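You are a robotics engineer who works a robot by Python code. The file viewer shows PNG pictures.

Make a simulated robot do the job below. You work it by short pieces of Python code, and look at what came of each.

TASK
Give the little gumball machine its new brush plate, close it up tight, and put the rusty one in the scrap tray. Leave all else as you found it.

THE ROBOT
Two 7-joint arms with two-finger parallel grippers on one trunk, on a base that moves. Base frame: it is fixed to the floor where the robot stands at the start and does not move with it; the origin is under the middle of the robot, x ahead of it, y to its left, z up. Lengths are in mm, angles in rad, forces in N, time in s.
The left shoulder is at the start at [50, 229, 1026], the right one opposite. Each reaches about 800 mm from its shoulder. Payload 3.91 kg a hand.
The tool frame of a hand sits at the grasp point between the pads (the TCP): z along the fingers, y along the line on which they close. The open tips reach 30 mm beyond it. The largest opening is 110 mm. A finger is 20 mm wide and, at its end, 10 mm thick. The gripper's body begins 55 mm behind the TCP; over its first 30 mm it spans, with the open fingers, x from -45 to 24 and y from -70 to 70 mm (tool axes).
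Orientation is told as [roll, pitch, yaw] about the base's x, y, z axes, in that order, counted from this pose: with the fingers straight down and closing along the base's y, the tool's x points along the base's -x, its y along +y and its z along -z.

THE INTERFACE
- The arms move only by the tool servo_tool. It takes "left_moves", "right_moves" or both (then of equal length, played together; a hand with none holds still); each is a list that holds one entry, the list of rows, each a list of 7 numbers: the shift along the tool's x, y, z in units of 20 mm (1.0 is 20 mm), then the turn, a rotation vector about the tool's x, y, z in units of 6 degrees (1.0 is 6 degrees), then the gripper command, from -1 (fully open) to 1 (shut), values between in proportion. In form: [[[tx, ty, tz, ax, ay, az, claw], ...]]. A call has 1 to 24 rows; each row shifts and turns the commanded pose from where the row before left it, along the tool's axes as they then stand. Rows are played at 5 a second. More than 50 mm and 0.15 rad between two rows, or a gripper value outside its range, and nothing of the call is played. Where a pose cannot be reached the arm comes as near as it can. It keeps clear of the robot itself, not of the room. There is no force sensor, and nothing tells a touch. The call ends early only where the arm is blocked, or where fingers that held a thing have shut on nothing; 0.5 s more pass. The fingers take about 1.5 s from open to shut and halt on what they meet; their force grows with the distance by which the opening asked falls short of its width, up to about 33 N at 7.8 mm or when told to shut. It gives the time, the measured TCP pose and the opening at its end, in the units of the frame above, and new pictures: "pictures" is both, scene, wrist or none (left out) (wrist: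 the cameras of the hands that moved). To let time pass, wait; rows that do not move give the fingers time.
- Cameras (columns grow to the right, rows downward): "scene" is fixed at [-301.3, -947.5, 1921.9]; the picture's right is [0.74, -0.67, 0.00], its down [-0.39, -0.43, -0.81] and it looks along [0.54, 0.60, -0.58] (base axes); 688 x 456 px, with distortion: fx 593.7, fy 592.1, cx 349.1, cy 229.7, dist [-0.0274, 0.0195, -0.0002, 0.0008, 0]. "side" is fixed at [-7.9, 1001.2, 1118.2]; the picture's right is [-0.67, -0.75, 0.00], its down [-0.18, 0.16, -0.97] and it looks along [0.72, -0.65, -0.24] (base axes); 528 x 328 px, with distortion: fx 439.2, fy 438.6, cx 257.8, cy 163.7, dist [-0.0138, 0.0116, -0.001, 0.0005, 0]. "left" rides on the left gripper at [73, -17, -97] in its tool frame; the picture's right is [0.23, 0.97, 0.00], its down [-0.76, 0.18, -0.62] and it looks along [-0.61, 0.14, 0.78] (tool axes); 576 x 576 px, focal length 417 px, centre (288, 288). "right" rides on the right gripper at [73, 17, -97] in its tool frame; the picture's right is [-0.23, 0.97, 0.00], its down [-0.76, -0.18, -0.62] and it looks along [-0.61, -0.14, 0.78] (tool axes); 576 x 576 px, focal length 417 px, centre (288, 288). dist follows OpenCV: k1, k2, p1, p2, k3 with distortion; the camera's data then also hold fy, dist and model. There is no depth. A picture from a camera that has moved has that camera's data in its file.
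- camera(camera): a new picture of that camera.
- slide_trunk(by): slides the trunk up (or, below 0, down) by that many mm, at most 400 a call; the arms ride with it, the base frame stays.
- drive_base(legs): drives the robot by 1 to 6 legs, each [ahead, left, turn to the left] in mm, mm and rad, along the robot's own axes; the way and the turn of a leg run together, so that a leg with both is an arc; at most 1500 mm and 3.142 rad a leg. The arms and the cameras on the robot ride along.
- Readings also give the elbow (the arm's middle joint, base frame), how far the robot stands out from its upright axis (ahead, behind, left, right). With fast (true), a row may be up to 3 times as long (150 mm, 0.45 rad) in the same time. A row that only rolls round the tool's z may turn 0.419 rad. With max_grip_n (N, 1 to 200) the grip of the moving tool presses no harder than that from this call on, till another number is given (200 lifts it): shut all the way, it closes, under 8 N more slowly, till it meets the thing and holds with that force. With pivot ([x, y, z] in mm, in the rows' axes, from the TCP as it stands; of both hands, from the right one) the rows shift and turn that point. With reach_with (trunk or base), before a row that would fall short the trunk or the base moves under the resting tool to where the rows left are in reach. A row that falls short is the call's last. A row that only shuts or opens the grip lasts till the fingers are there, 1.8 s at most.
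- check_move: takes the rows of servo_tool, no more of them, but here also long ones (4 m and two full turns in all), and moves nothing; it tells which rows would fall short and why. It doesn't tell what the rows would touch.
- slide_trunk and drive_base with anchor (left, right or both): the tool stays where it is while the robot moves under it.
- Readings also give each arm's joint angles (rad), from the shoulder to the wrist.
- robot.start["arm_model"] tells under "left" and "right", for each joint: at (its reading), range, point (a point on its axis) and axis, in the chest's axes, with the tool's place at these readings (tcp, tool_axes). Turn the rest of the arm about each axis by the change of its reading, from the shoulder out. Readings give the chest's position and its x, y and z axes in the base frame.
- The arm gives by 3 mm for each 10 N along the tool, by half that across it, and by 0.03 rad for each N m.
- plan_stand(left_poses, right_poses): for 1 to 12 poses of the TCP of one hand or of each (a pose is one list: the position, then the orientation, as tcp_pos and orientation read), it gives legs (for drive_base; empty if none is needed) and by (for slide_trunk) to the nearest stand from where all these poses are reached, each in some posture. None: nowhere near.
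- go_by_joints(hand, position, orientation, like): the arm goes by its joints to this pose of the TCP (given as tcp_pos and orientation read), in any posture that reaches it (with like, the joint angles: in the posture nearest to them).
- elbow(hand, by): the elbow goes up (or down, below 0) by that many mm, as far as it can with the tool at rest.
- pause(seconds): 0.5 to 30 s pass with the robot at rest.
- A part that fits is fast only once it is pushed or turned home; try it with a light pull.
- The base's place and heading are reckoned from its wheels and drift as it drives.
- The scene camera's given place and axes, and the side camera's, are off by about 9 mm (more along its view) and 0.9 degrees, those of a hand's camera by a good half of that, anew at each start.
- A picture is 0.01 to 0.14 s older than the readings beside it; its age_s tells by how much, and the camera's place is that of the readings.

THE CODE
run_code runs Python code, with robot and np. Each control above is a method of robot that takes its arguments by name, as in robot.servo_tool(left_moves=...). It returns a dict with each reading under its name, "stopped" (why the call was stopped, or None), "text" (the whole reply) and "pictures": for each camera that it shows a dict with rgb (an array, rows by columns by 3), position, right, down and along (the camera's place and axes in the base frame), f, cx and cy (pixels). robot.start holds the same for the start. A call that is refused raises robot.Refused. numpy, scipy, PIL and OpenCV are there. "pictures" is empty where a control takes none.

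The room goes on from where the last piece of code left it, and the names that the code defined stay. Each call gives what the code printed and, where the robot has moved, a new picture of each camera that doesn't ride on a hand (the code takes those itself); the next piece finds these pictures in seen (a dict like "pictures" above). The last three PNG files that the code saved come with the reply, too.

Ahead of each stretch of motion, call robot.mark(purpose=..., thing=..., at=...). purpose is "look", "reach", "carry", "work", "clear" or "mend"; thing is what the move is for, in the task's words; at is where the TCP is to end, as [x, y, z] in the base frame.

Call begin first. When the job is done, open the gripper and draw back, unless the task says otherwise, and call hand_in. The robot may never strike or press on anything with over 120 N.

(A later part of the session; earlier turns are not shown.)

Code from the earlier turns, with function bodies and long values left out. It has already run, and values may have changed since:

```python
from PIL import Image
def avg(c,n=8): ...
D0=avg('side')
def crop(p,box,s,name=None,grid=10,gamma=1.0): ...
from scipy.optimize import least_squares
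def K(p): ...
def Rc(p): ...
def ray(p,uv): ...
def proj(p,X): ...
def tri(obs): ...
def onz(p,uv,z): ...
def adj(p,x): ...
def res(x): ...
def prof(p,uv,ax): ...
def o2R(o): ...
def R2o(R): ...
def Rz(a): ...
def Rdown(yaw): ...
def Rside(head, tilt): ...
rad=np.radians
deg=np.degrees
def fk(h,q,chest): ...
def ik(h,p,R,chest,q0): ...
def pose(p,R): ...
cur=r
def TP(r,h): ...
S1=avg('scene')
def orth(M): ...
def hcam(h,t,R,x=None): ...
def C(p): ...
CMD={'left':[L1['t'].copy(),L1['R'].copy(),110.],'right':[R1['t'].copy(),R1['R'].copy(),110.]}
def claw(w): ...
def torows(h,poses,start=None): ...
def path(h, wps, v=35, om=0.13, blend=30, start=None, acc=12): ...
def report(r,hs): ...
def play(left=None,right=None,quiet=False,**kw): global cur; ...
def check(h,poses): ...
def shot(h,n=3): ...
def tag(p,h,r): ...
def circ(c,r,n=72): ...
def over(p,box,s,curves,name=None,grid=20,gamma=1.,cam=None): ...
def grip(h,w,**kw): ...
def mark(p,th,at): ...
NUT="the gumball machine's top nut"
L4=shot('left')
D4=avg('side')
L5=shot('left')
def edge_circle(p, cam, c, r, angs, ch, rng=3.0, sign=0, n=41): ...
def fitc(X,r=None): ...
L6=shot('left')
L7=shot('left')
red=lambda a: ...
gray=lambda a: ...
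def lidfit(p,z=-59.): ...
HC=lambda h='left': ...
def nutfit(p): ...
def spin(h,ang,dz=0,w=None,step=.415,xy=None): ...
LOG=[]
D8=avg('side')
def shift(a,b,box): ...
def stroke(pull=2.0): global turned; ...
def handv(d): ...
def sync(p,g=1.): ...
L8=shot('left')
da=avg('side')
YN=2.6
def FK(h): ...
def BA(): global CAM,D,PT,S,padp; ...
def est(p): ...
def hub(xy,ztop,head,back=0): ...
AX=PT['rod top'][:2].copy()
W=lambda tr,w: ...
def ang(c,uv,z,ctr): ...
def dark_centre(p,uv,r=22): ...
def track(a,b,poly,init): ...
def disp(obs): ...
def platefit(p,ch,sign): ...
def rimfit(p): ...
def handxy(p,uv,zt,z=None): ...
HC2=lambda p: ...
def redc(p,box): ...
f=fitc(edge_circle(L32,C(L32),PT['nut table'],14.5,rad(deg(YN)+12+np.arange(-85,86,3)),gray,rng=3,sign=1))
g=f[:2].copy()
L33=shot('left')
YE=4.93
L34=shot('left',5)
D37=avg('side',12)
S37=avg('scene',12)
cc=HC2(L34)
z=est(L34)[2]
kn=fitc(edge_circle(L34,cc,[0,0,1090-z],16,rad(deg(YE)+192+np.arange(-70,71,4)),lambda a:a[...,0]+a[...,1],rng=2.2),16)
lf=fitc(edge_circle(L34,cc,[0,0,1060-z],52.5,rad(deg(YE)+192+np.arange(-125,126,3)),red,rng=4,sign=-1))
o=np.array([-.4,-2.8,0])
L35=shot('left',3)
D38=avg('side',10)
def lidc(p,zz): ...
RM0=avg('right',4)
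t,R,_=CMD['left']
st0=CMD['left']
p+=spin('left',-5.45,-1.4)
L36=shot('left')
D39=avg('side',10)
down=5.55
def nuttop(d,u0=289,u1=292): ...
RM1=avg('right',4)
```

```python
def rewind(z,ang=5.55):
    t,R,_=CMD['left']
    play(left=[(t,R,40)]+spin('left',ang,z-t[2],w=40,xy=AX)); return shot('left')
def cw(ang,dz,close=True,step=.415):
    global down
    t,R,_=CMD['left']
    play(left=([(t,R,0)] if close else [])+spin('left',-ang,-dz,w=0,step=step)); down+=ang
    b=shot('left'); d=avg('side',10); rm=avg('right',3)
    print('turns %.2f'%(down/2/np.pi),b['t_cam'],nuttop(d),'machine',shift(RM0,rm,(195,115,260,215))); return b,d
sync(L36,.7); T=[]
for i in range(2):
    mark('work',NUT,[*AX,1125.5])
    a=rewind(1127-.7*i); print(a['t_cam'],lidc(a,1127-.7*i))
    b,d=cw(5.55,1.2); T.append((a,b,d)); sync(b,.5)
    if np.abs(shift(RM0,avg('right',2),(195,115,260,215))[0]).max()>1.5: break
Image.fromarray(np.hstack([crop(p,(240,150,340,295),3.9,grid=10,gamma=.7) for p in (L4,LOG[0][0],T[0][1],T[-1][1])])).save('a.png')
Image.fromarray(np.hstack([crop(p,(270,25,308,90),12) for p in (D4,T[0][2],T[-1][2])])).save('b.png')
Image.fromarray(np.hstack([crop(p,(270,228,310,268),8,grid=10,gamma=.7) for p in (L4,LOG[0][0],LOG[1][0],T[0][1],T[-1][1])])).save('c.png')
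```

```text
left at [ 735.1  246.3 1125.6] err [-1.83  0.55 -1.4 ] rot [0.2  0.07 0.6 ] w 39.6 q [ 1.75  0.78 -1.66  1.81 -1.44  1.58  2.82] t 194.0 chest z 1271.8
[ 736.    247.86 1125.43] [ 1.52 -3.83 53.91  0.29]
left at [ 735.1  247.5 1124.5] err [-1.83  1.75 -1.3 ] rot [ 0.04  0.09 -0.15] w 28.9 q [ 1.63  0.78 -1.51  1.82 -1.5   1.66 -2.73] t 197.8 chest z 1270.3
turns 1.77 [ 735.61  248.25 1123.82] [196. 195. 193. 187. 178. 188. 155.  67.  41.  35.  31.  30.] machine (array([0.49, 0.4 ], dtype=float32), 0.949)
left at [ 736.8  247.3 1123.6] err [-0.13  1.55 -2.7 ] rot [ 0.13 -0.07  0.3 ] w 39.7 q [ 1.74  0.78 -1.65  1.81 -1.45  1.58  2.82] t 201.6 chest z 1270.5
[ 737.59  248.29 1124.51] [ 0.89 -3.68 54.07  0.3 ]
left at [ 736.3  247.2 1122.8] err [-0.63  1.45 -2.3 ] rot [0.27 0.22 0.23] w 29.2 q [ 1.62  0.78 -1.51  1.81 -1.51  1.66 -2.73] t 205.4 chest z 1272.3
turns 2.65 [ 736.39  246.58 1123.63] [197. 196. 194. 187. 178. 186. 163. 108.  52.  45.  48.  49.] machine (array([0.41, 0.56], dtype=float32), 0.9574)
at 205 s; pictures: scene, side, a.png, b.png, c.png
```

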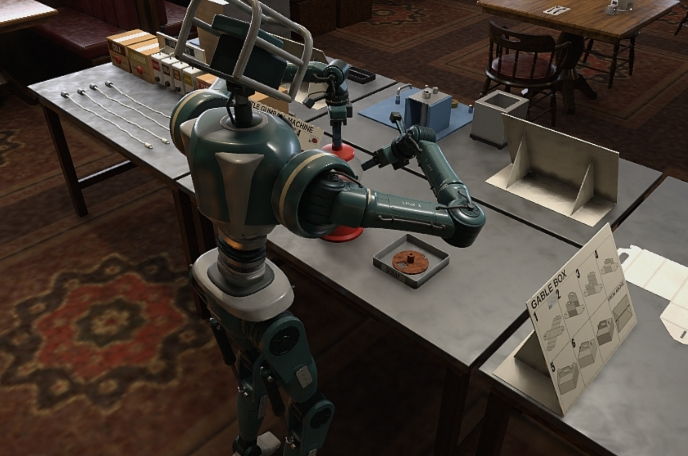

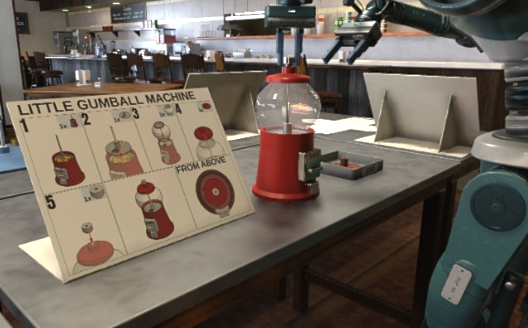

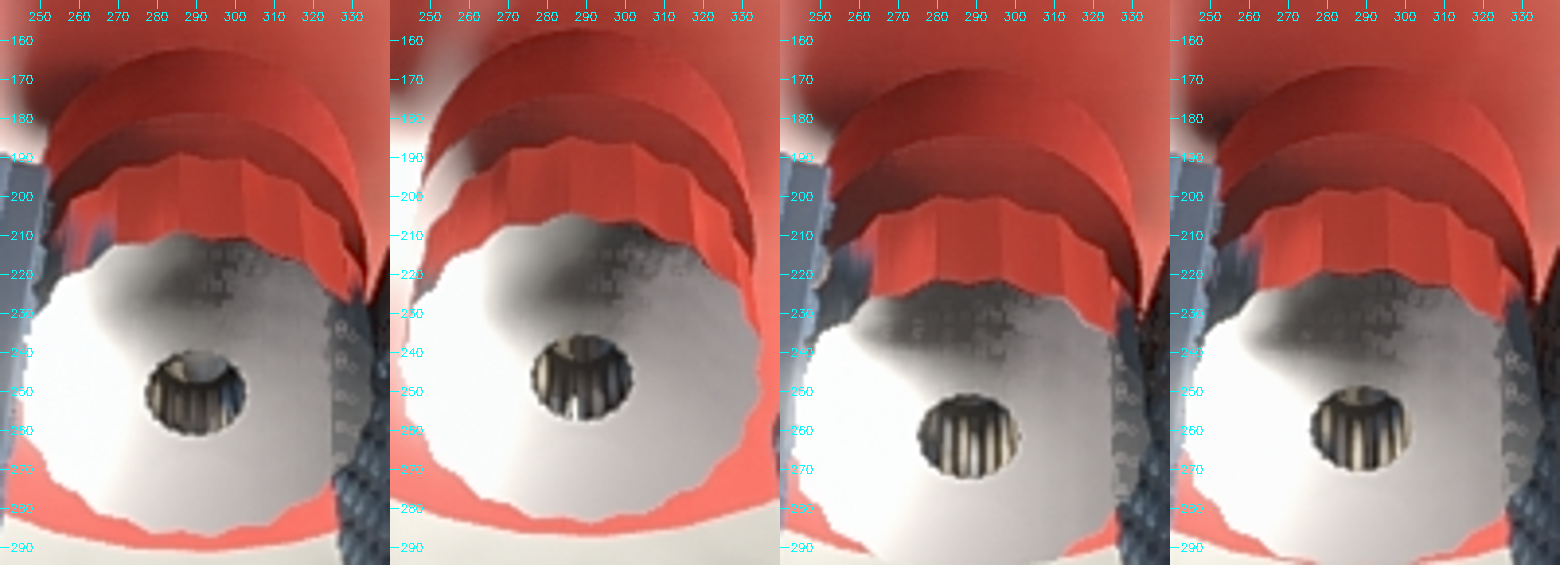

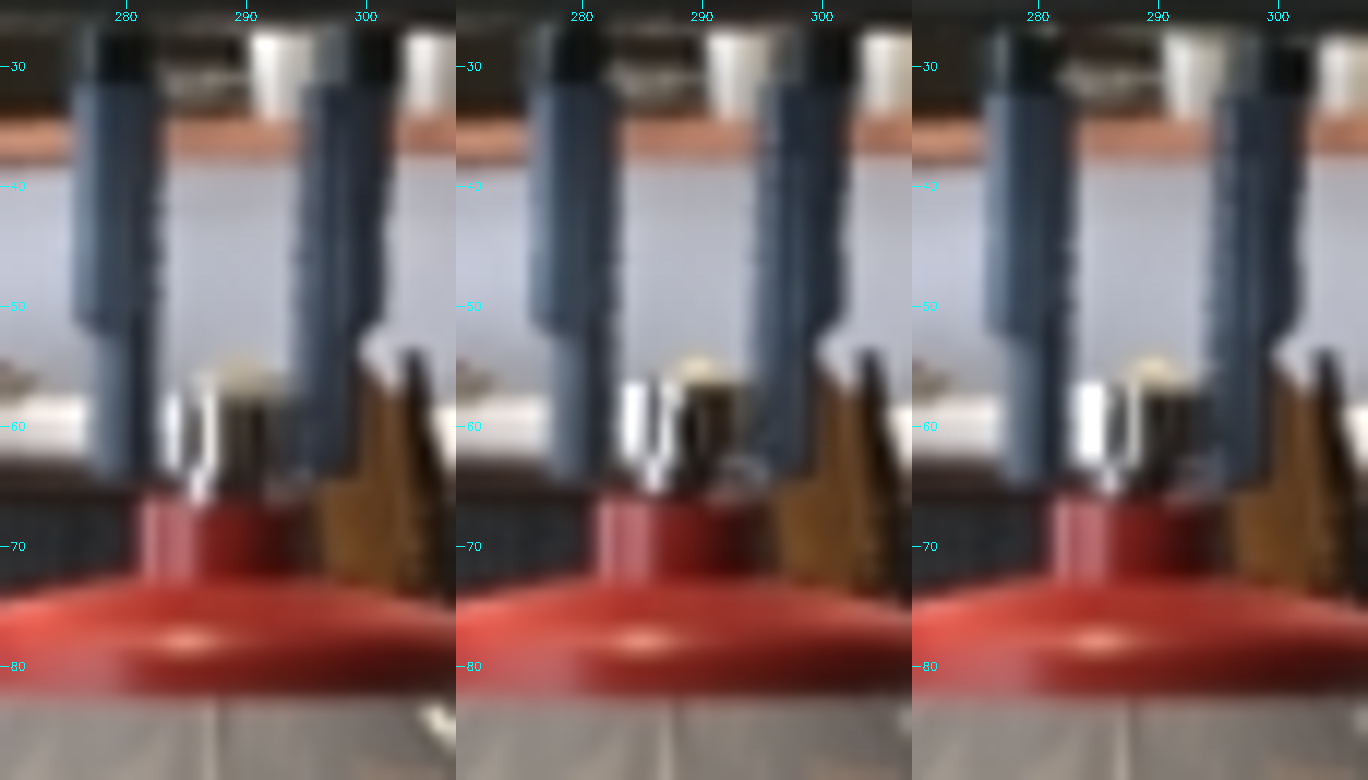

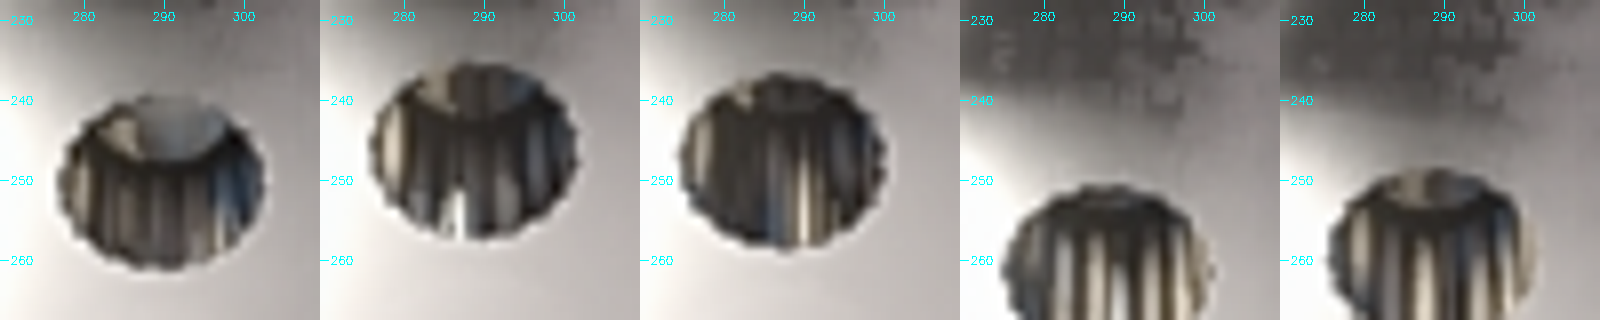

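```python
def centre(a,z):
    zz=(est(a)[2]*2+FK('left')[2]+.8)/3; f=lidc(a,zz); off=f[:2]-[.7,-1.4]; print('z',zz,'lid',f,'off',off)
    CMD['left'][0]=np.r_[AX-off,zz]; return np.r_[AX,z]
def cw(ang,dz,to=None,step=.415):
    global down
    st0=list(CMD['left']); p=[]
    if to is not None: p=[(to,st0[1],36),(to,st0[1],0)]; CMD['left']=list(p[-1])
    p+=spin('left',-ang,-dz,w=0,step=step); CMD['left']=st0
    play(left=p); down+=ang
    b=shot('left'); d=avg('side',10); rm=avg('right',3)
    print('turns %.2f'%(down/2/np.pi),b['t_cam'],nuttop(d),'machine',shift(RM0,rm,(195,115,260,215))); return b,d,rm
CMD['left'][0]=np.array([736.8,247.6,1123.0])
mark('work',NUT,[*AX,1125.5])
a=rewind(1126.5); to=centre(a,1126.5)
b,d,rm=cw(5.55,1.1,to); T.append((a,b,d))
Image.fromarray(np.hstack([crop(p,(240,150,340,295),3.9,grid=10,gamma=.7) for p in (L4,LOG[0][0],a,b)])).save('a.png')
Image.fromarray(np.hstack([crop(p,(270,232,310,272),8,grid=10,gamma=.7) for p in (L4,LOG[0][0],LOG[1][0],T[1][1],b)])).save('c.png')
```

```text
left at [ 736.6  244.7 1124.5] err [-0.33 -1.05 -2.  ] rot [ 0.15 -0.17  0.41] w 40.4 q [ 1.75  0.77 -1.66  1.81 -1.44  1.58  2.82] t 209.2 chest z 1271.4
z 1126.354677937683 lid [ 0.2  -1.11 53.65  0.19] off [-0.5   0.29]
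left at [ 736.6  245.5 1124.7] err [-0.33 -0.25 -0.7 ] rot [ 0.21  0.06 -0.12] w 29.1 q [ 1.62  0.78 -1.49  1.81 -1.51  1.67 -2.73] t 213.3 chest z 1271.0
turns 3.53 [ 737.66  245.1  1124.62] [197. 195. 194. 187. 178. 185. 158. 116.  66.  55.  57.  57.] machine (array([-0.22,  0.29], dtype=float32), 0.9595)
at 213 s; pictures: scene, side, a.png, c.png
```

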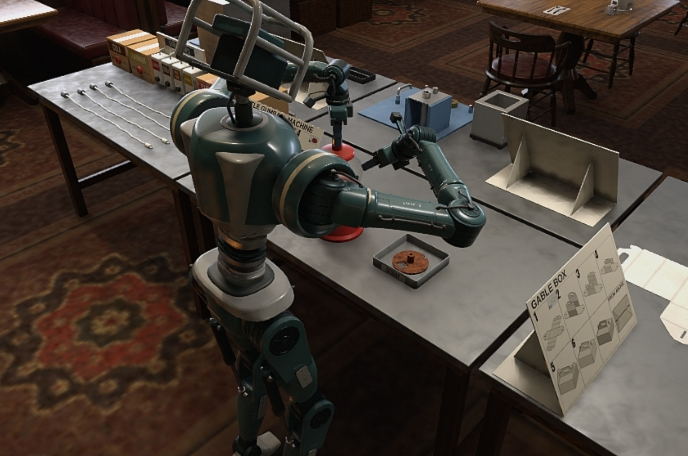

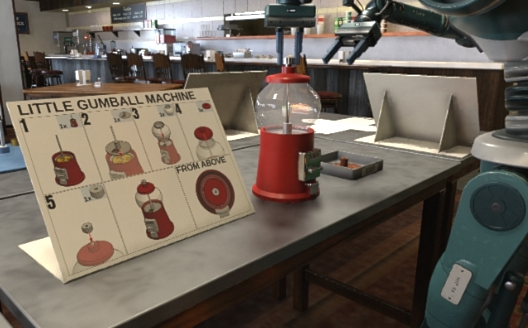

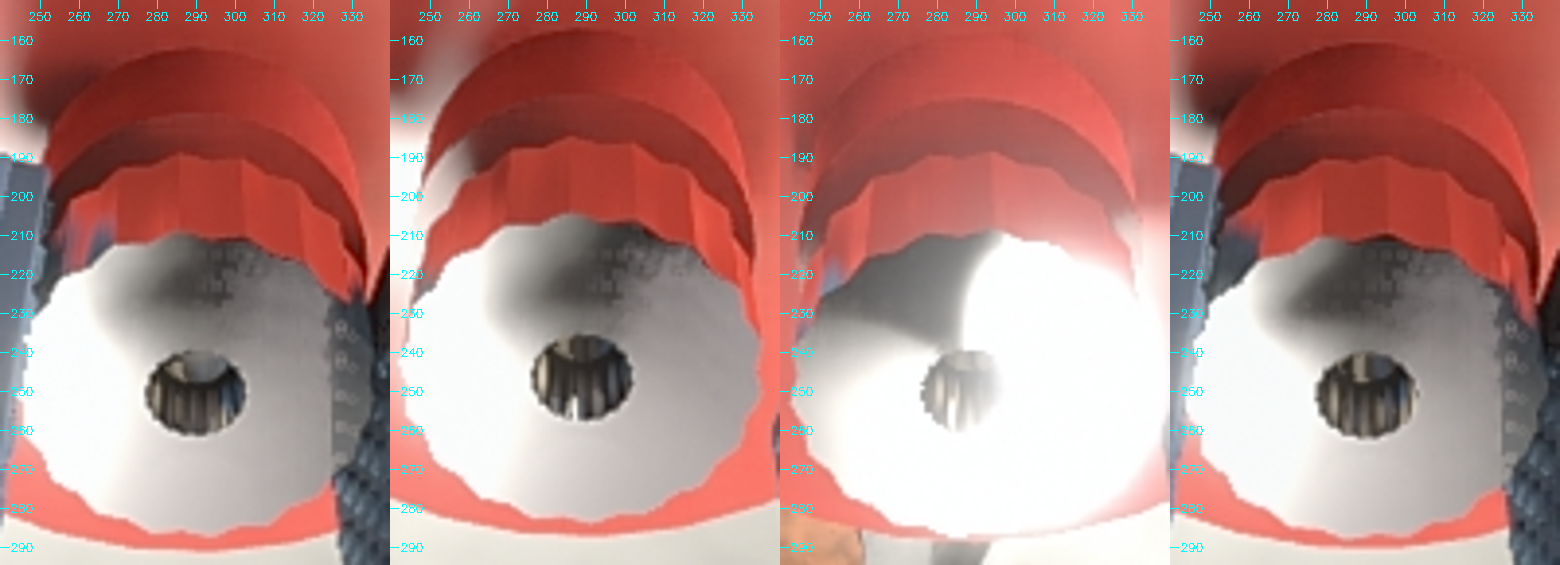

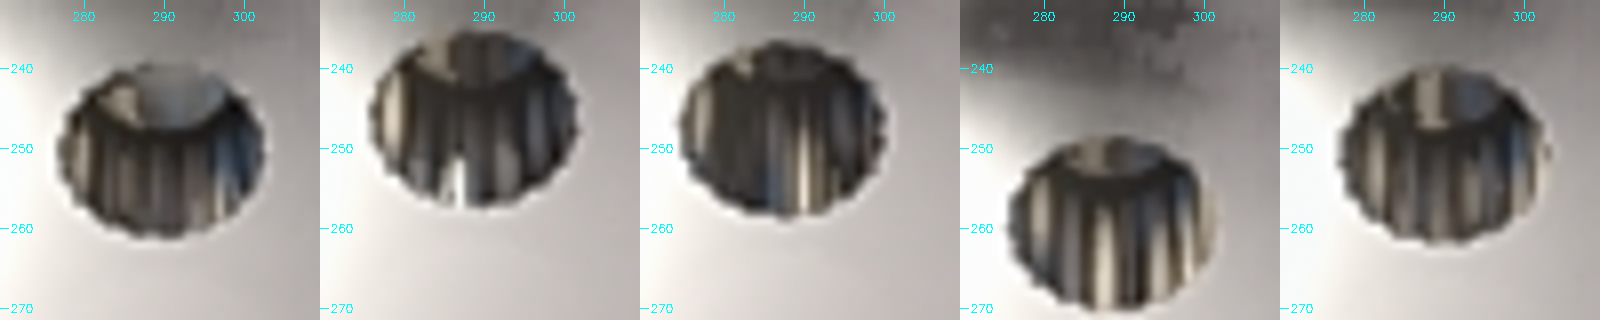

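```python
def flute(p):
    an=rad(np.arange(150,236,1.)); X=edge_circle(p,HC(),[0,0,-14.7],14.5,an,red,rng=2.2,sign=1,n=89); r=np.hypot(X[:,0],X[:,1])
    A=np.c_[np.ones_like(an),np.cos(an),np.sin(an),np.cos(16*an),np.sin(16*an)]
    x=least_squares(lambda x:A@x-r,np.linalg.lstsq(A,r,rcond=None)[0],loss='soft_l1',f_scale=.1).x
    return deg(np.arctan2(x[4],x[3]))/16,np.hypot(x[3],x[4])
print([np.round(flute(p),2) for p in (L4,L5,L6,L7,a,b)])
sync(b,.5); mark('work',NUT,[*AX,1125])
a=rewind(1125.8); to=centre(a,1125.6)
ST=[]; f0=None
for i in range(21):
    b,d,rm=cw(.25,.04,to if i==0 else None,step=.15)
    f=flute(b); ms=shift(RM0,rm,(195,115,260,215))[0]; q7=cur['left_joint angles'][6]
    if f0 is None: f0=f[0]; print('open',flute(a))
    slip=(f[0]-f0+11.25)%22.5-11.25; ST.append((b,d,rm,q7,f,ms)); print('   flute',np.round(f,2),'slip',round(slip,1),'q7',q7)
    if abs(slip)>2.5 or np.abs(ms).max()>1.5 or (i==0 and abs((f[0]-flute(a)[0]+11.25)%22.5-11.25)>5): break
Image.fromarray(np.hstack([crop(p,(240,150,340,295),3.9,grid=10,gamma=.7) for p in (L4,ST[0][0],ST[max(-2,-len(ST))][0],b)])).save('a.png')
Image.fromarray(np.hstack([crop(p,(180,20,400,260),3,grid=20) for p in (RM0,rm)])).save('b.png')
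```

```text
[array([-2.31,  0.3 ]), array([-2.4,  0.2]), array([-2.1 ,  0.28]), array([-0.35,  0.43]), array([6.1 , 0.16]), array([6.87, 0.31])]
left at [ 737.5  245.  1126.8] err [ 0.57 -0.75  1.  ] rot [ 0.16 -0.18  0.5 ] w 40.1 q [ 1.75  0.78 -1.65  1.81 -1.44  1.58  2.83] t 217.3 chest z 1272.9
z 1126.9774199071044 lid [ 0.91 -1.62 53.66  0.26] off [ 0.21 -0.22]
left at [ 737.6  244.9 1126.7] err [ 0.67 -0.85  1.14] rot [ 0.06 -0.16  0.1 ] w 29.2 q [ 1.73  0.78 -1.64  1.81 -1.45  1.59  2.57] t 218.7 chest z 1272.9
turns 3.57 [ 736.52  246.24 1127.52] [176. 174. 172. 170. 164. 151. 141. 129. 113. 112. 111. 110.] machine (array([0.17, 0.37], dtype=float32), 0.9773)
open (np.float64(4.709578000555494), np.float64(0.10974205255105529))
   flute [8.9  0.22] slip 0.0 q7 2.571
left at [ 737.6  244.9 1126.6] err [ 0.67 -0.85  1.08] rot [ 0.02 -0.17  0.38] w 29.2 q [ 1.72  0.78 -1.62  1.81 -1.46  1.6   2.32] t 219.4 chest z 1272.9
turns 3.61 [ 737.38  246.04 1127.42] [136. 117. 107. 114. 120. 121. 119. 115. 111. 109. 107. 106.] machine (array([0.24, 0.45], dtype=float32), 0.9709)
   flute [9.52 0.25] slip 0.6 q7 2.323
left at [ 737.6  244.9 1126.5] err [ 0.67 -0.85  1.02] rot [-0.15 -0.16  0.16] w 29.2 q [ 1.73  0.78 -1.63  1.81 -1.45  1.59  2.07] t 220.1 chest z 1273.4
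turns 3.65 [ 737.13  245.77 1126.22] [58. 44. 50. 61. 67. 69. 70. 69. 69. 68. 68. 67.] machine (array([0.24, 0.42], dtype=float32), 0.9727)
   flute [9.51 0.26] slip 0.6 q7 2.07
left at [ 737.7  244.9 1126.5] err [ 0.77 -0.85  1.06] rot [-0.07 -0.24  0.44] w 29.2 q [ 1.72  0.78 -1.62  1.81 -1.46  1.6   1.82] t 220.9 chest z 1273.4
turns 3.69 [ 738.22  245.84 1125.32] [78. 57. 61. 74. 78. 81. 81. 81. 82. 83. 83. 82.] machine (array([0.56, 0.64], dtype=float32), 0.9754)
   flute [9.43 0.25] slip 0.5 q7 1.824
left at [ 737.7  244.9 1126.5] err [ 0.77 -0.85  1.1 ] rot [-0.05 -0.11  0.27] w 29.2 q [ 1.71  0.78 -1.6   1.81 -1.46  1.61  1.57] t 221.7 chest z 1273.4
turns 3.73 [ 737.91  247.13 1127.02] [69. 58. 56. 61. 64. 68. 68. 66. 58. 53. 52. 52.] machine (array([0.48, 0.64], dtype=float32), 0.9629)
   flute [9.53 0.25] slip 0.6 q7 1.574
left at [ 737.7  244.9 1126.4] err [ 0.77 -0.85  1.04] rot [-0.15 -0.05  0.27] w 29.2 q [ 1.7   0.78 -1.59  1.81 -1.47  1.61  1.32] t 222.4 chest z 1273.4
turns 3.77 [ 737.51  245.68 1126.75] [94. 95. 96. 97. 96. 93. 92. 78. 53. 45. 43. 42.] machine (array([0.46, 0.55], dtype=float32), 0.9626)
   flute [9.61 0.25] slip 0.7 q7 1.325
left at [ 737.7  245.  1126.4] err [ 0.77 -0.75  1.08] rot [-0.21 -0.13  0.1 ] w 29.2 q [ 1.7   0.78 -1.6   1.81 -1.46  1.61  1.07] t 223.1 chest z 1273.4
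turns 3.81 [ 737.16  245.83 1126.8 ] [147. 147. 147. 143. 137. 118. 118.  98.  62.  49.  45.  39.] machine (array([0.29, 0.34], dtype=float32), 0.9693)
   flute [9.51 0.27] slip 0.6 q7 1.072
left at [ 737.7  245.  1126.3] err [ 0.77 -0.75  1.02] rot [-0.19 -0.14  0.37] w 29.2 q [ 1.69  0.78 -1.59  1.81 -1.47  1.62  0.83] t 223.8 chest z 1273.4
turns 3.85 [ 736.77  246.1  1126.11] [198. 198. 195. 188. 178. 187. 155. 116.  60.  38.  39.  37.] machine (array([0.58, 0.63], dtype=float32), 0.9743)
   flute [9.59 0.26] slip 0.7 q7 0.826
left at [ 737.7  245.  1126.3] err [ 0.77 -0.75  1.06] rot [-0.27  0.07  0.26] w 29.2 q [ 1.68  0.78 -1.57  1.81 -1.48  1.62  0.57] t 224.5 chest z 1273.3
turns 3.89 [ 739.13  246.94 1125.41] [197. 195. 195. 188. 179. 186. 157. 120.  61.  28.  25.  29.] machine (array([0.4 , 0.58], dtype=float32), 0.9662)
   flute [9.41 0.26] slip 0.5 q7 0.574
left at [ 736.6  246.4 1125.9] err [-0.33  0.65  0.7 ] rot [-0.09  0.14  0.43] w 29.2 q [ 1.67  0.78 -1.56  1.81 -1.48  1.63  0.33] t 225.2 chest z 1273.4
turns 3.93 [ 738.1   245.59 1127.14] [196. 195. 193. 187. 179. 185. 157. 124.  76.  47.  46.  48.] machine (array([0.38, 0.59], dtype=float32), 0.9653)
   flute [9.48 0.26] slip 0.6 q7 0.326
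left at [ 736.6  246.4 1125.9] err [-0.33  0.65  0.74] rot [-0.17  0.14  0.09] w 29.2 q [ 1.68  0.78 -1.57  1.81 -1.48  1.62  0.07] t 225.9 chest z 1272.2
turns 3.97 [ 737.69  245.99 1126.77] [197. 196. 194. 188. 178. 185. 158. 129.  76.  41.  39.  39.] machine (array([0.37, 0.62], dtype=float32), 0.9642)
   flute [9.56 0.26] slip 0.7 q7 0.072
left at [ 736.7  246.4 1125.8] err [-0.23  0.65  0.68] rot [-0.17  0.11  0.37] w 29.2 q [ 1.67  0.78 -1.56  1.81 -1.48  1.63 -0.17] t 226.6 chest z 1272.2
turns 4.01 [ 736.71  245.05 1125.51] [197. 196. 194. 188. 179. 186. 159. 132.  80.  42.  38.  37.] machine (array([0.44, 0.61], dtype=float32), 0.9613)
   flute [9.26 0.27] slip 0.4 q7 -0.175
left at [ 736.7  246.4 1125.8] err [-0.23  0.65  0.72] rot [-0.12 -0.03  0.6 ] w 29.2 q [ 1.66  0.78 -1.54  1.81 -1.49  1.64 -0.42] t 227.3 chest z 1272.2
turns 4.05 [ 737.42  246.07 1126.84] [195. 195. 192. 185. 176. 183. 157. 134.  95.  73.  70.  71.] machine (array([0.42, 0.61], dtype=float32), 0.9634)
   flute [9.28 0.24] slip 0.4 q7 -0.421
left at [ 736.8  244.6 1126.5] err [-0.13 -1.15  1.46] rot [-0.04  0.17  0.6 ] w 29.0 q [ 1.65  0.77 -1.53  1.81 -1.49  1.65 -0.67] t 228.0 chest z 1272.2
turns 4.09 [ 737.27  243.73 1125.51] [164. 163. 159. 160. 159. 150. 149. 141. 127. 122. 122. 121.] machine (array([0.45, 0.33], dtype=float32), 0.9615)
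   flute [-9.16  0.22] slip 4.4 q7 -0.668
at 228 s; pictures: scene, side, a.png, b.png
```

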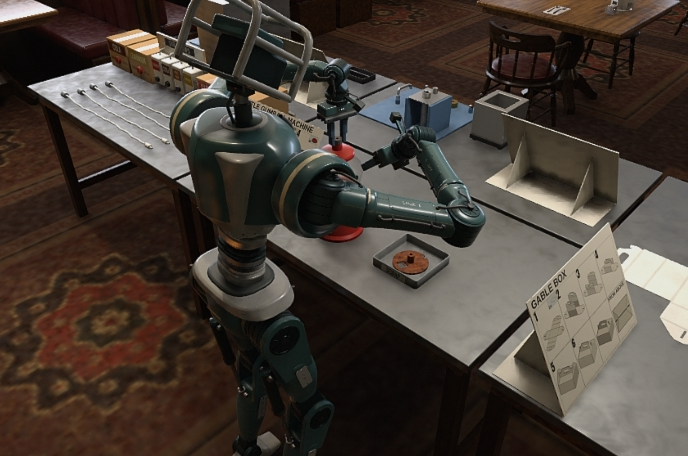

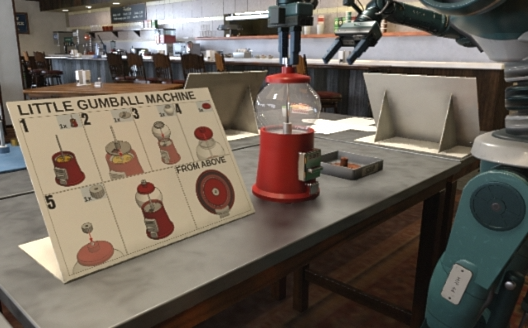

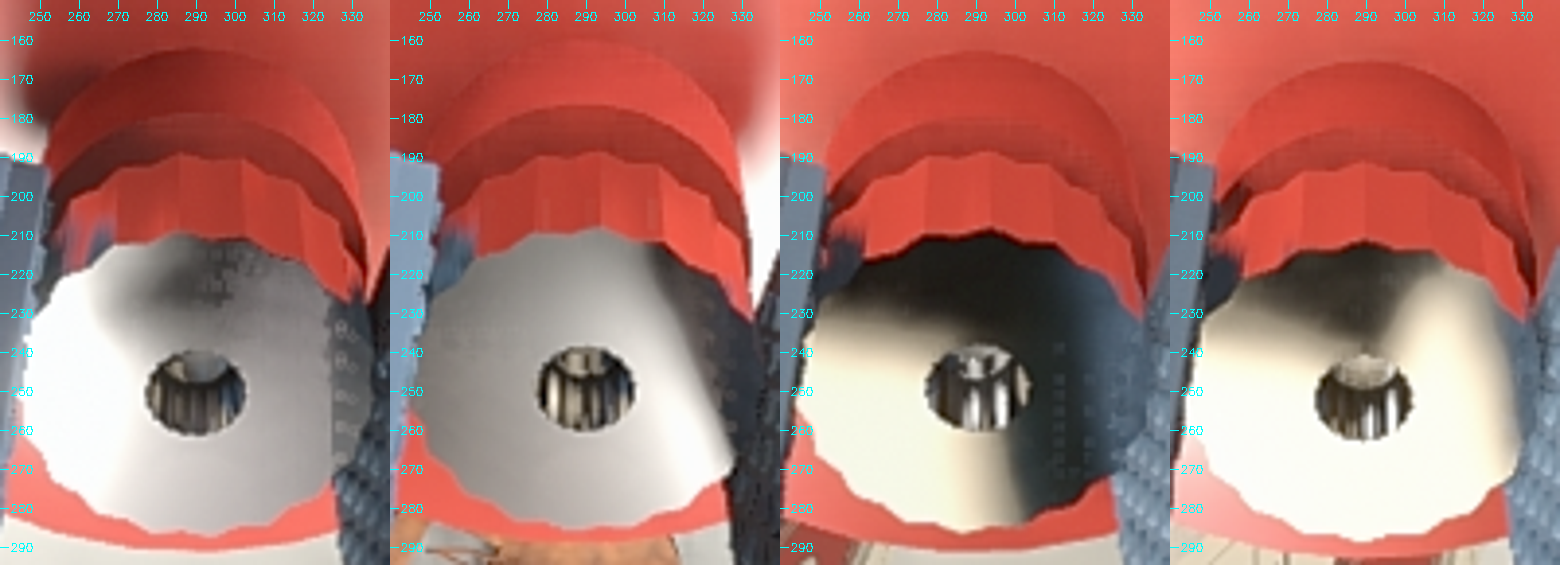

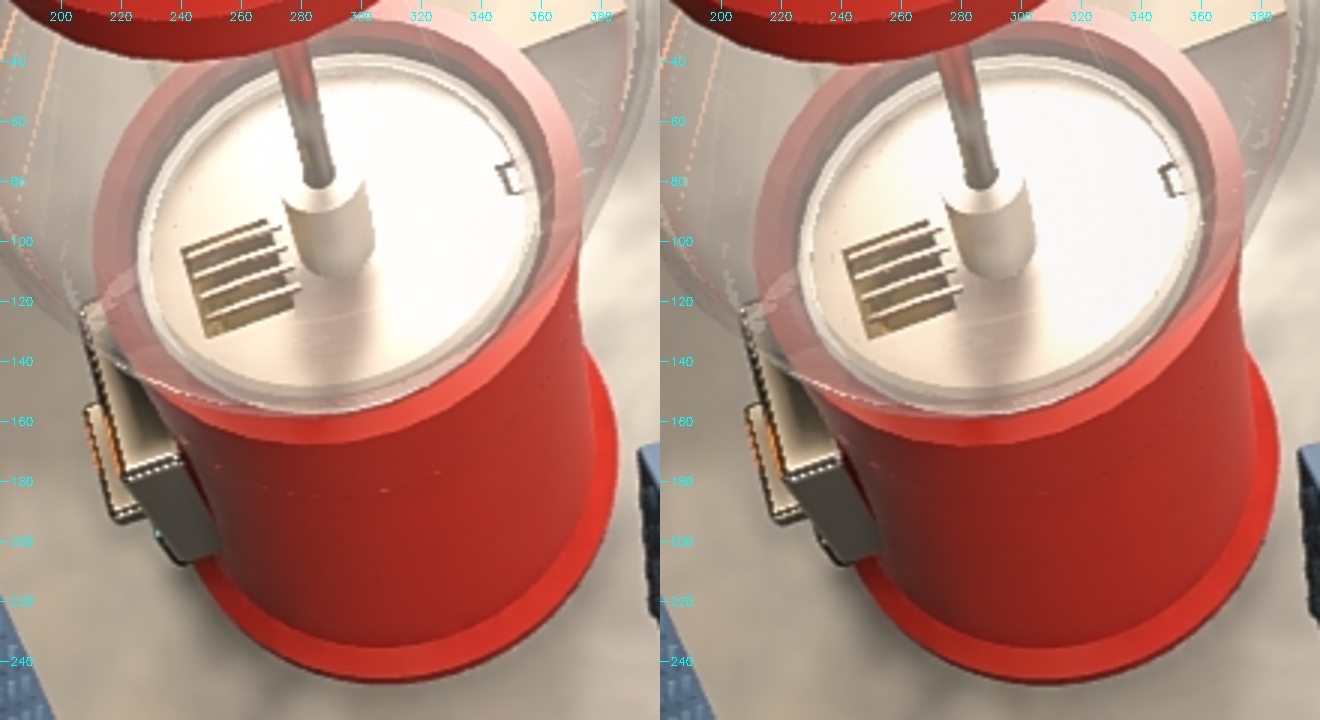

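```python
fp=flute(b)[0]
b,d,rm=cw(.25,0,None,step=.1)
f=flute(b); print(f,'slip in step',(f[0]-fp)%22.5,'of',deg(.25),cur['left_joint angles'][6])
print('machine shift px',shift(D0,d,(248,140,275,200)),shift(D0,d,(294,146,321,198)))
Image.fromarray(np.hstack([crop(p,(240,150,340,295),3.9,grid=10,gamma=.7) for p in (L4,ST[-2][0],ST[-1][0],b)])).save('a.png')
Image.fromarray(np.hstack([crop(p,(180,20,400,260),3,grid=20) for p in (RM0,rm)])).save('b.png')
```

```text
left at [ 736.3  244.5 1126.4] err [-0.63 -1.25  1.36] rot [-0.15 -0.2   0.95] w 28.8 q [ 1.66  0.78 -1.55  1.81 -1.49  1.63 -0.91] t 228.9 chest z 1271.7
turns 4.13 [ 735.82  244.44 1126.34] [113.  97.  84.  93. 100. 103. 101.  99.  99.  97.  96.  94.] machine (array([0.51, 0.41], dtype=float32), 0.9576)
(np.float64(5.594995759402062), np.float64(0.3106694161673)) slip in step 14.753120096640407 of 14.32394487827058 -0.909
machine shift px (array([-0.05, -0.01], dtype=float32), 0.9988) (array([0.06, 0.03], dtype=float32), 0.9779)
at 229 s; pictures: scene, side, a.png, b.png
```

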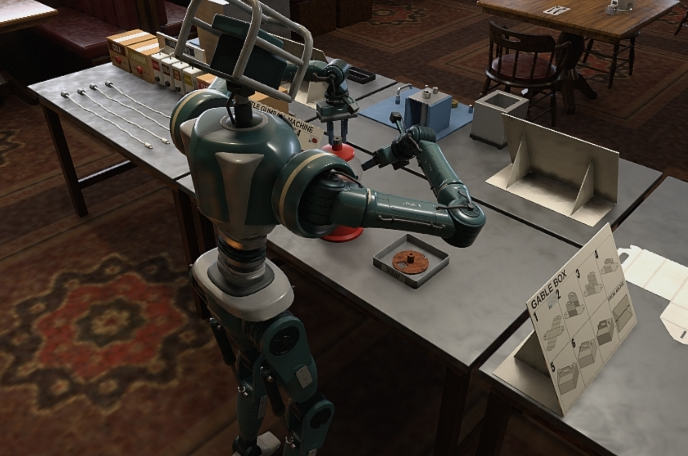

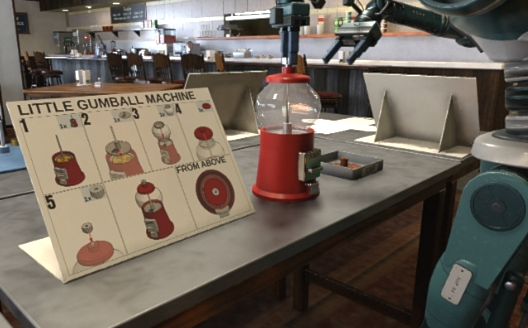

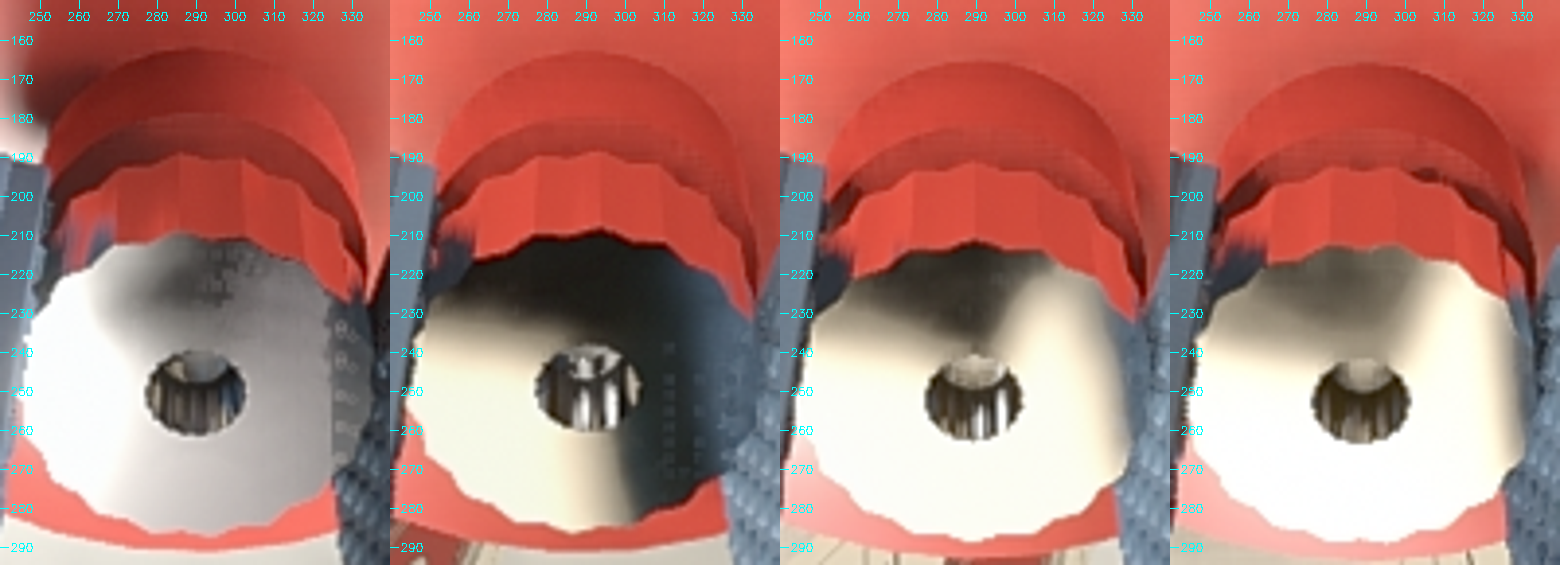

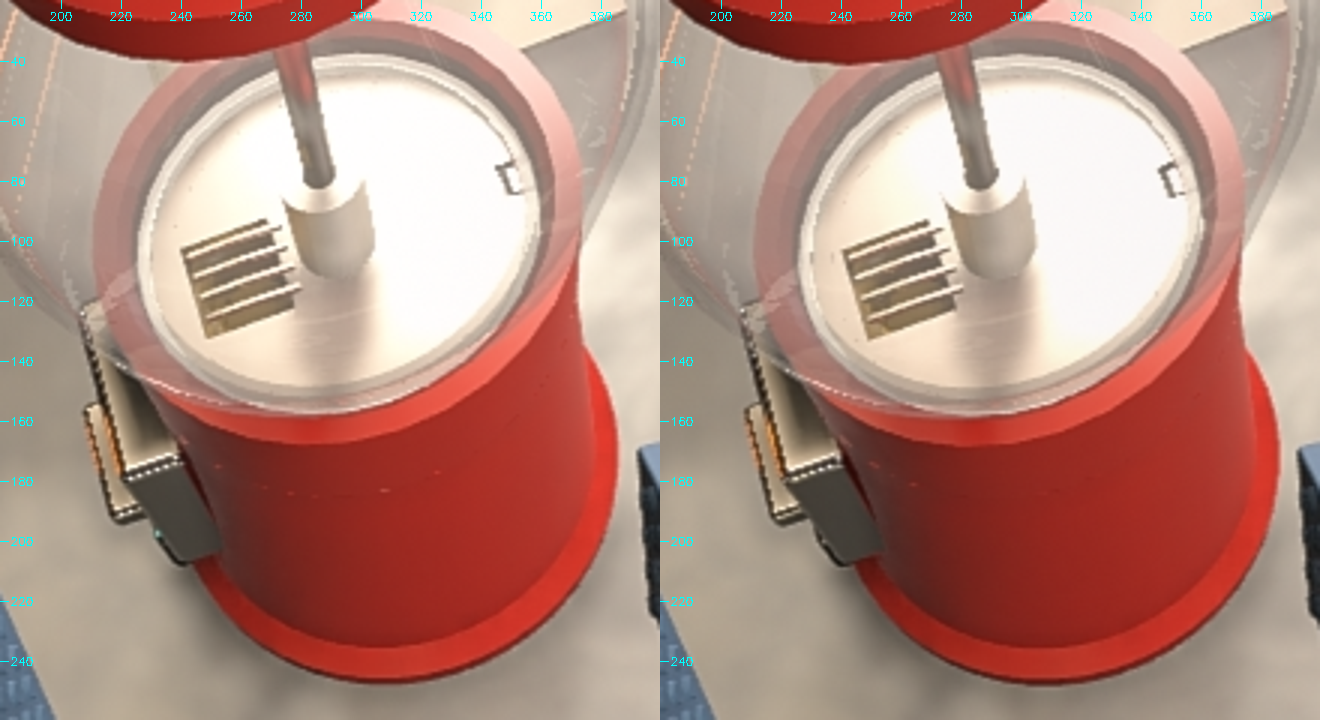

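```python
t,R,_=CMD['left']; d_before=d
mark('work',NUT,t+[0,0,2.5])
play(left=[(t+[0,0,1.2],R,0),(t+[0,0,2.5],R,0)]); dp=avg('side',10)
sh=track(d_before,dp,[(272,10),(304,10),(304,25),(272,25)],(0,0)); print('hand rose mm',-sh[0][1]*2.2)
if -sh[0][1]*2.2<1.2:
    mark('clear',NUT,[620,300,1230])
    t,R,_=CMD['left']
    p=[(t,R,52)]+path('left',[(t+[0,0,70],None,80),([620,300,1230],None,110)],start=[t,R,52],blend=35)
    tr,Rr,_=CMD['right']
    check('left',p); play(left=p,right=[(tr,Rr,70)]+[(tr,Rr,110)]*(len(p)-1))
DF=avg('side',10); SF=avg('scene',8); RF=avg('right',3)
print('top',shift(D0,DF,(262,50,314,86)),'tray',shift(S1,SF,(370,230,395,275)),'sheet',shift(D0,DF,(10,90,200,270)))
Image.fromarray(np.hstack([crop(p,(240,45,410,215),4.5,grid=20) for p in (D0,DF)])).save('a.png')
Image.fromarray(np.hstack([crop(p,(262,48,314,90),14) for p in (D0,DF)])).save('b.png')
crop(RF,(0,0,576,400),2,'c.png',grid=0)
```

```text
left at [ 736.3  244.5 1126.4] err [-0.63 -1.25 -1.14] rot [-0.23 -0.1   0.66] w 28.7 q [ 1.66  0.78 -1.55  1.81 -1.49  1.63 -0.92] t 229.4 chest z 1272.4
hand rose mm -0.05786120701807736
every row is in reach
left at [ 619.8  299.6 1230.4] err [-0.2 -0.4  0.4] rot [ 0.16 -0.2   0.15] w 110.0 q [ 1.88  1.07 -1.38  2.16 -1.18  1.86 -0.81] t 232.2 chest z 1272.0
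right at [ 729.1   55.8 1119. ] err [-0.22 -0.67 -1.32] rot [-0.11 -0.21 -0.15] w 109.8 q [ 1.21  0.67 -1.22  1.86 -1.42  0.97 -0.51] t 232.2 chest z 1272.0
top (array([0.11, 0.01], dtype=float32), 0.972) tray (array([-0.33, -0.07], dtype=float32), 0.7263) sheet (array([0., 0.], dtype=float32), 0.9997)
at 232 s; pictures: scene, side, a.png, b.png, c.png
```

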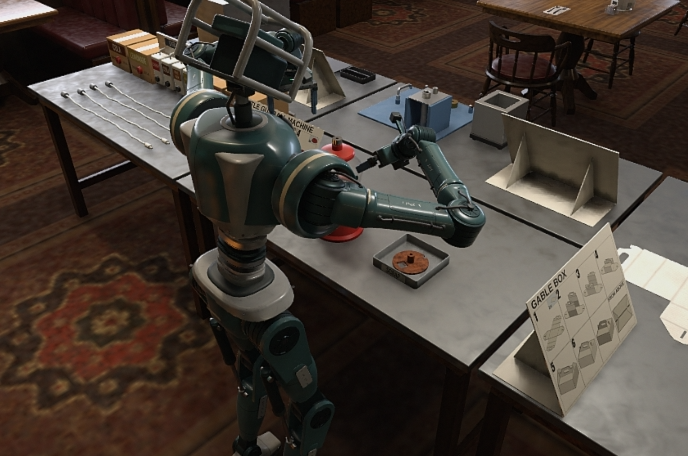

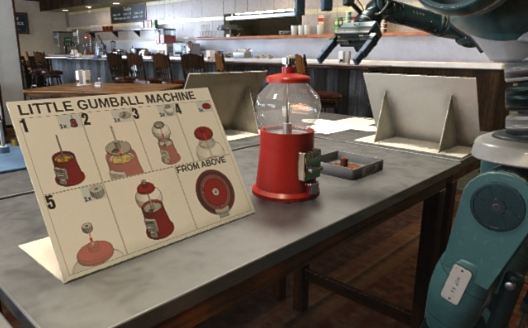

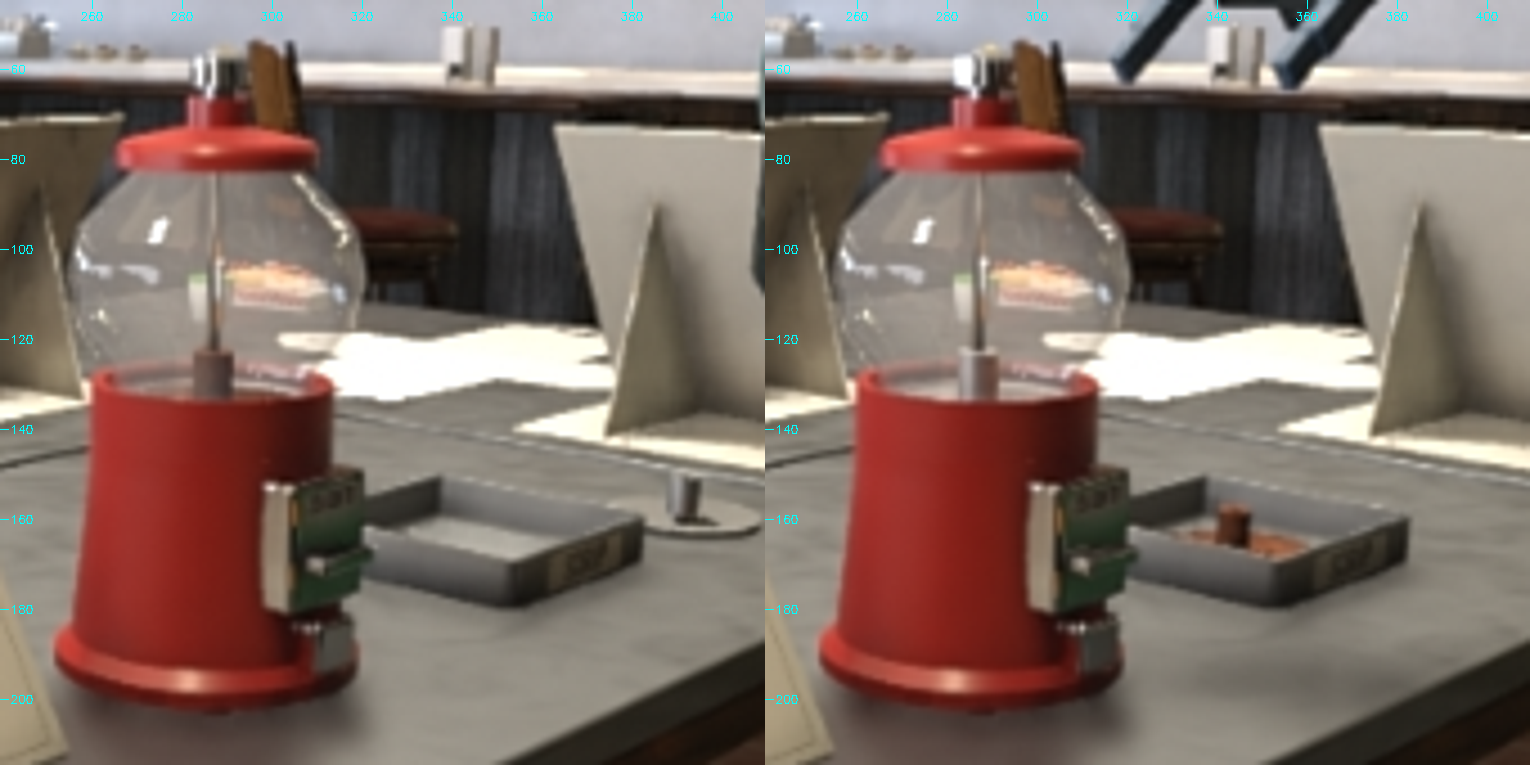

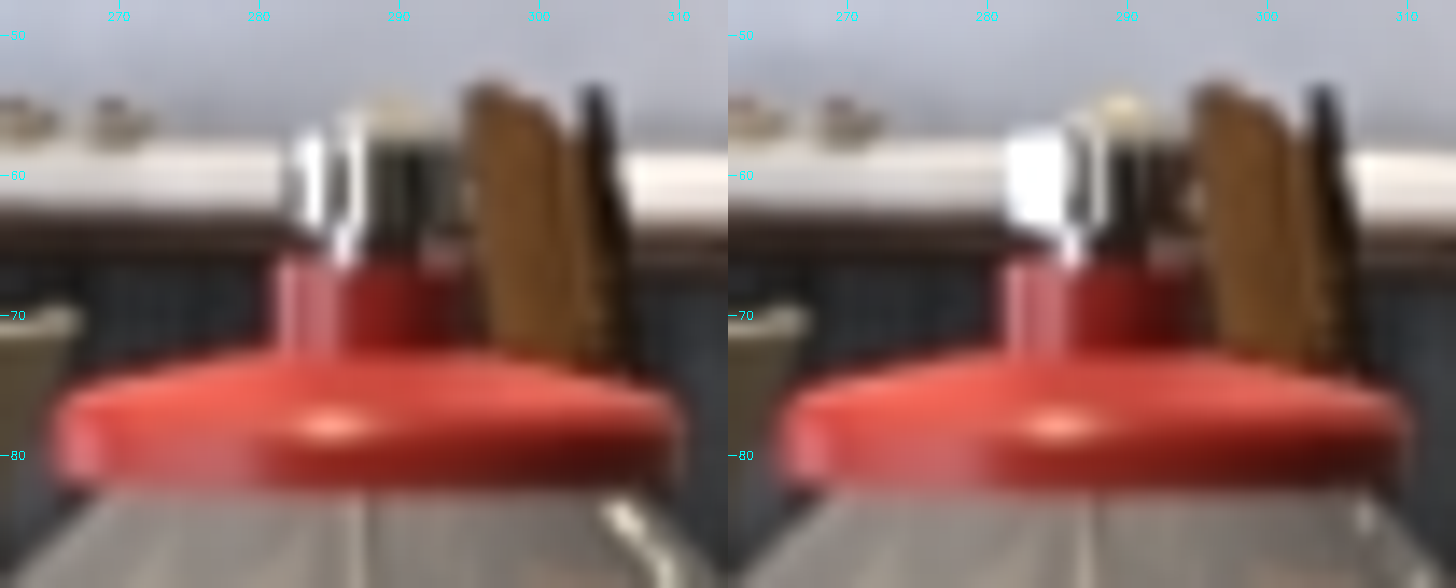

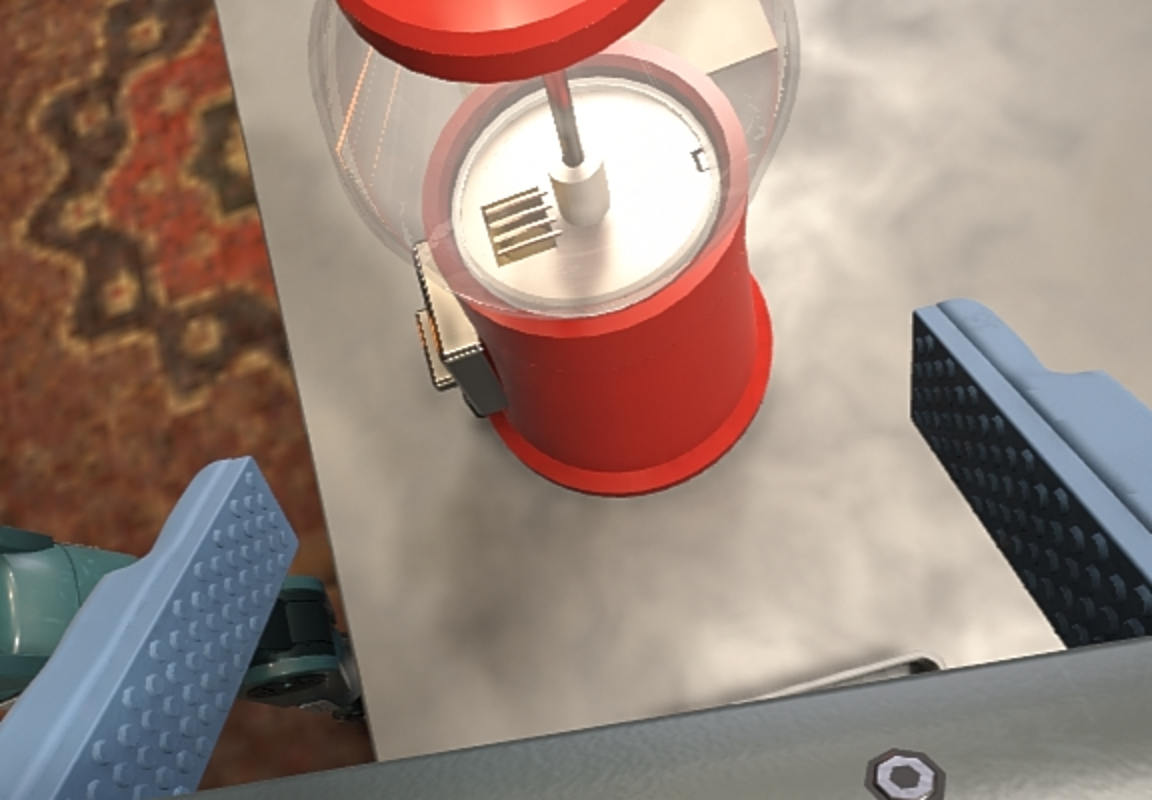

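Request:
hand_in()

```text
Handed in.
```

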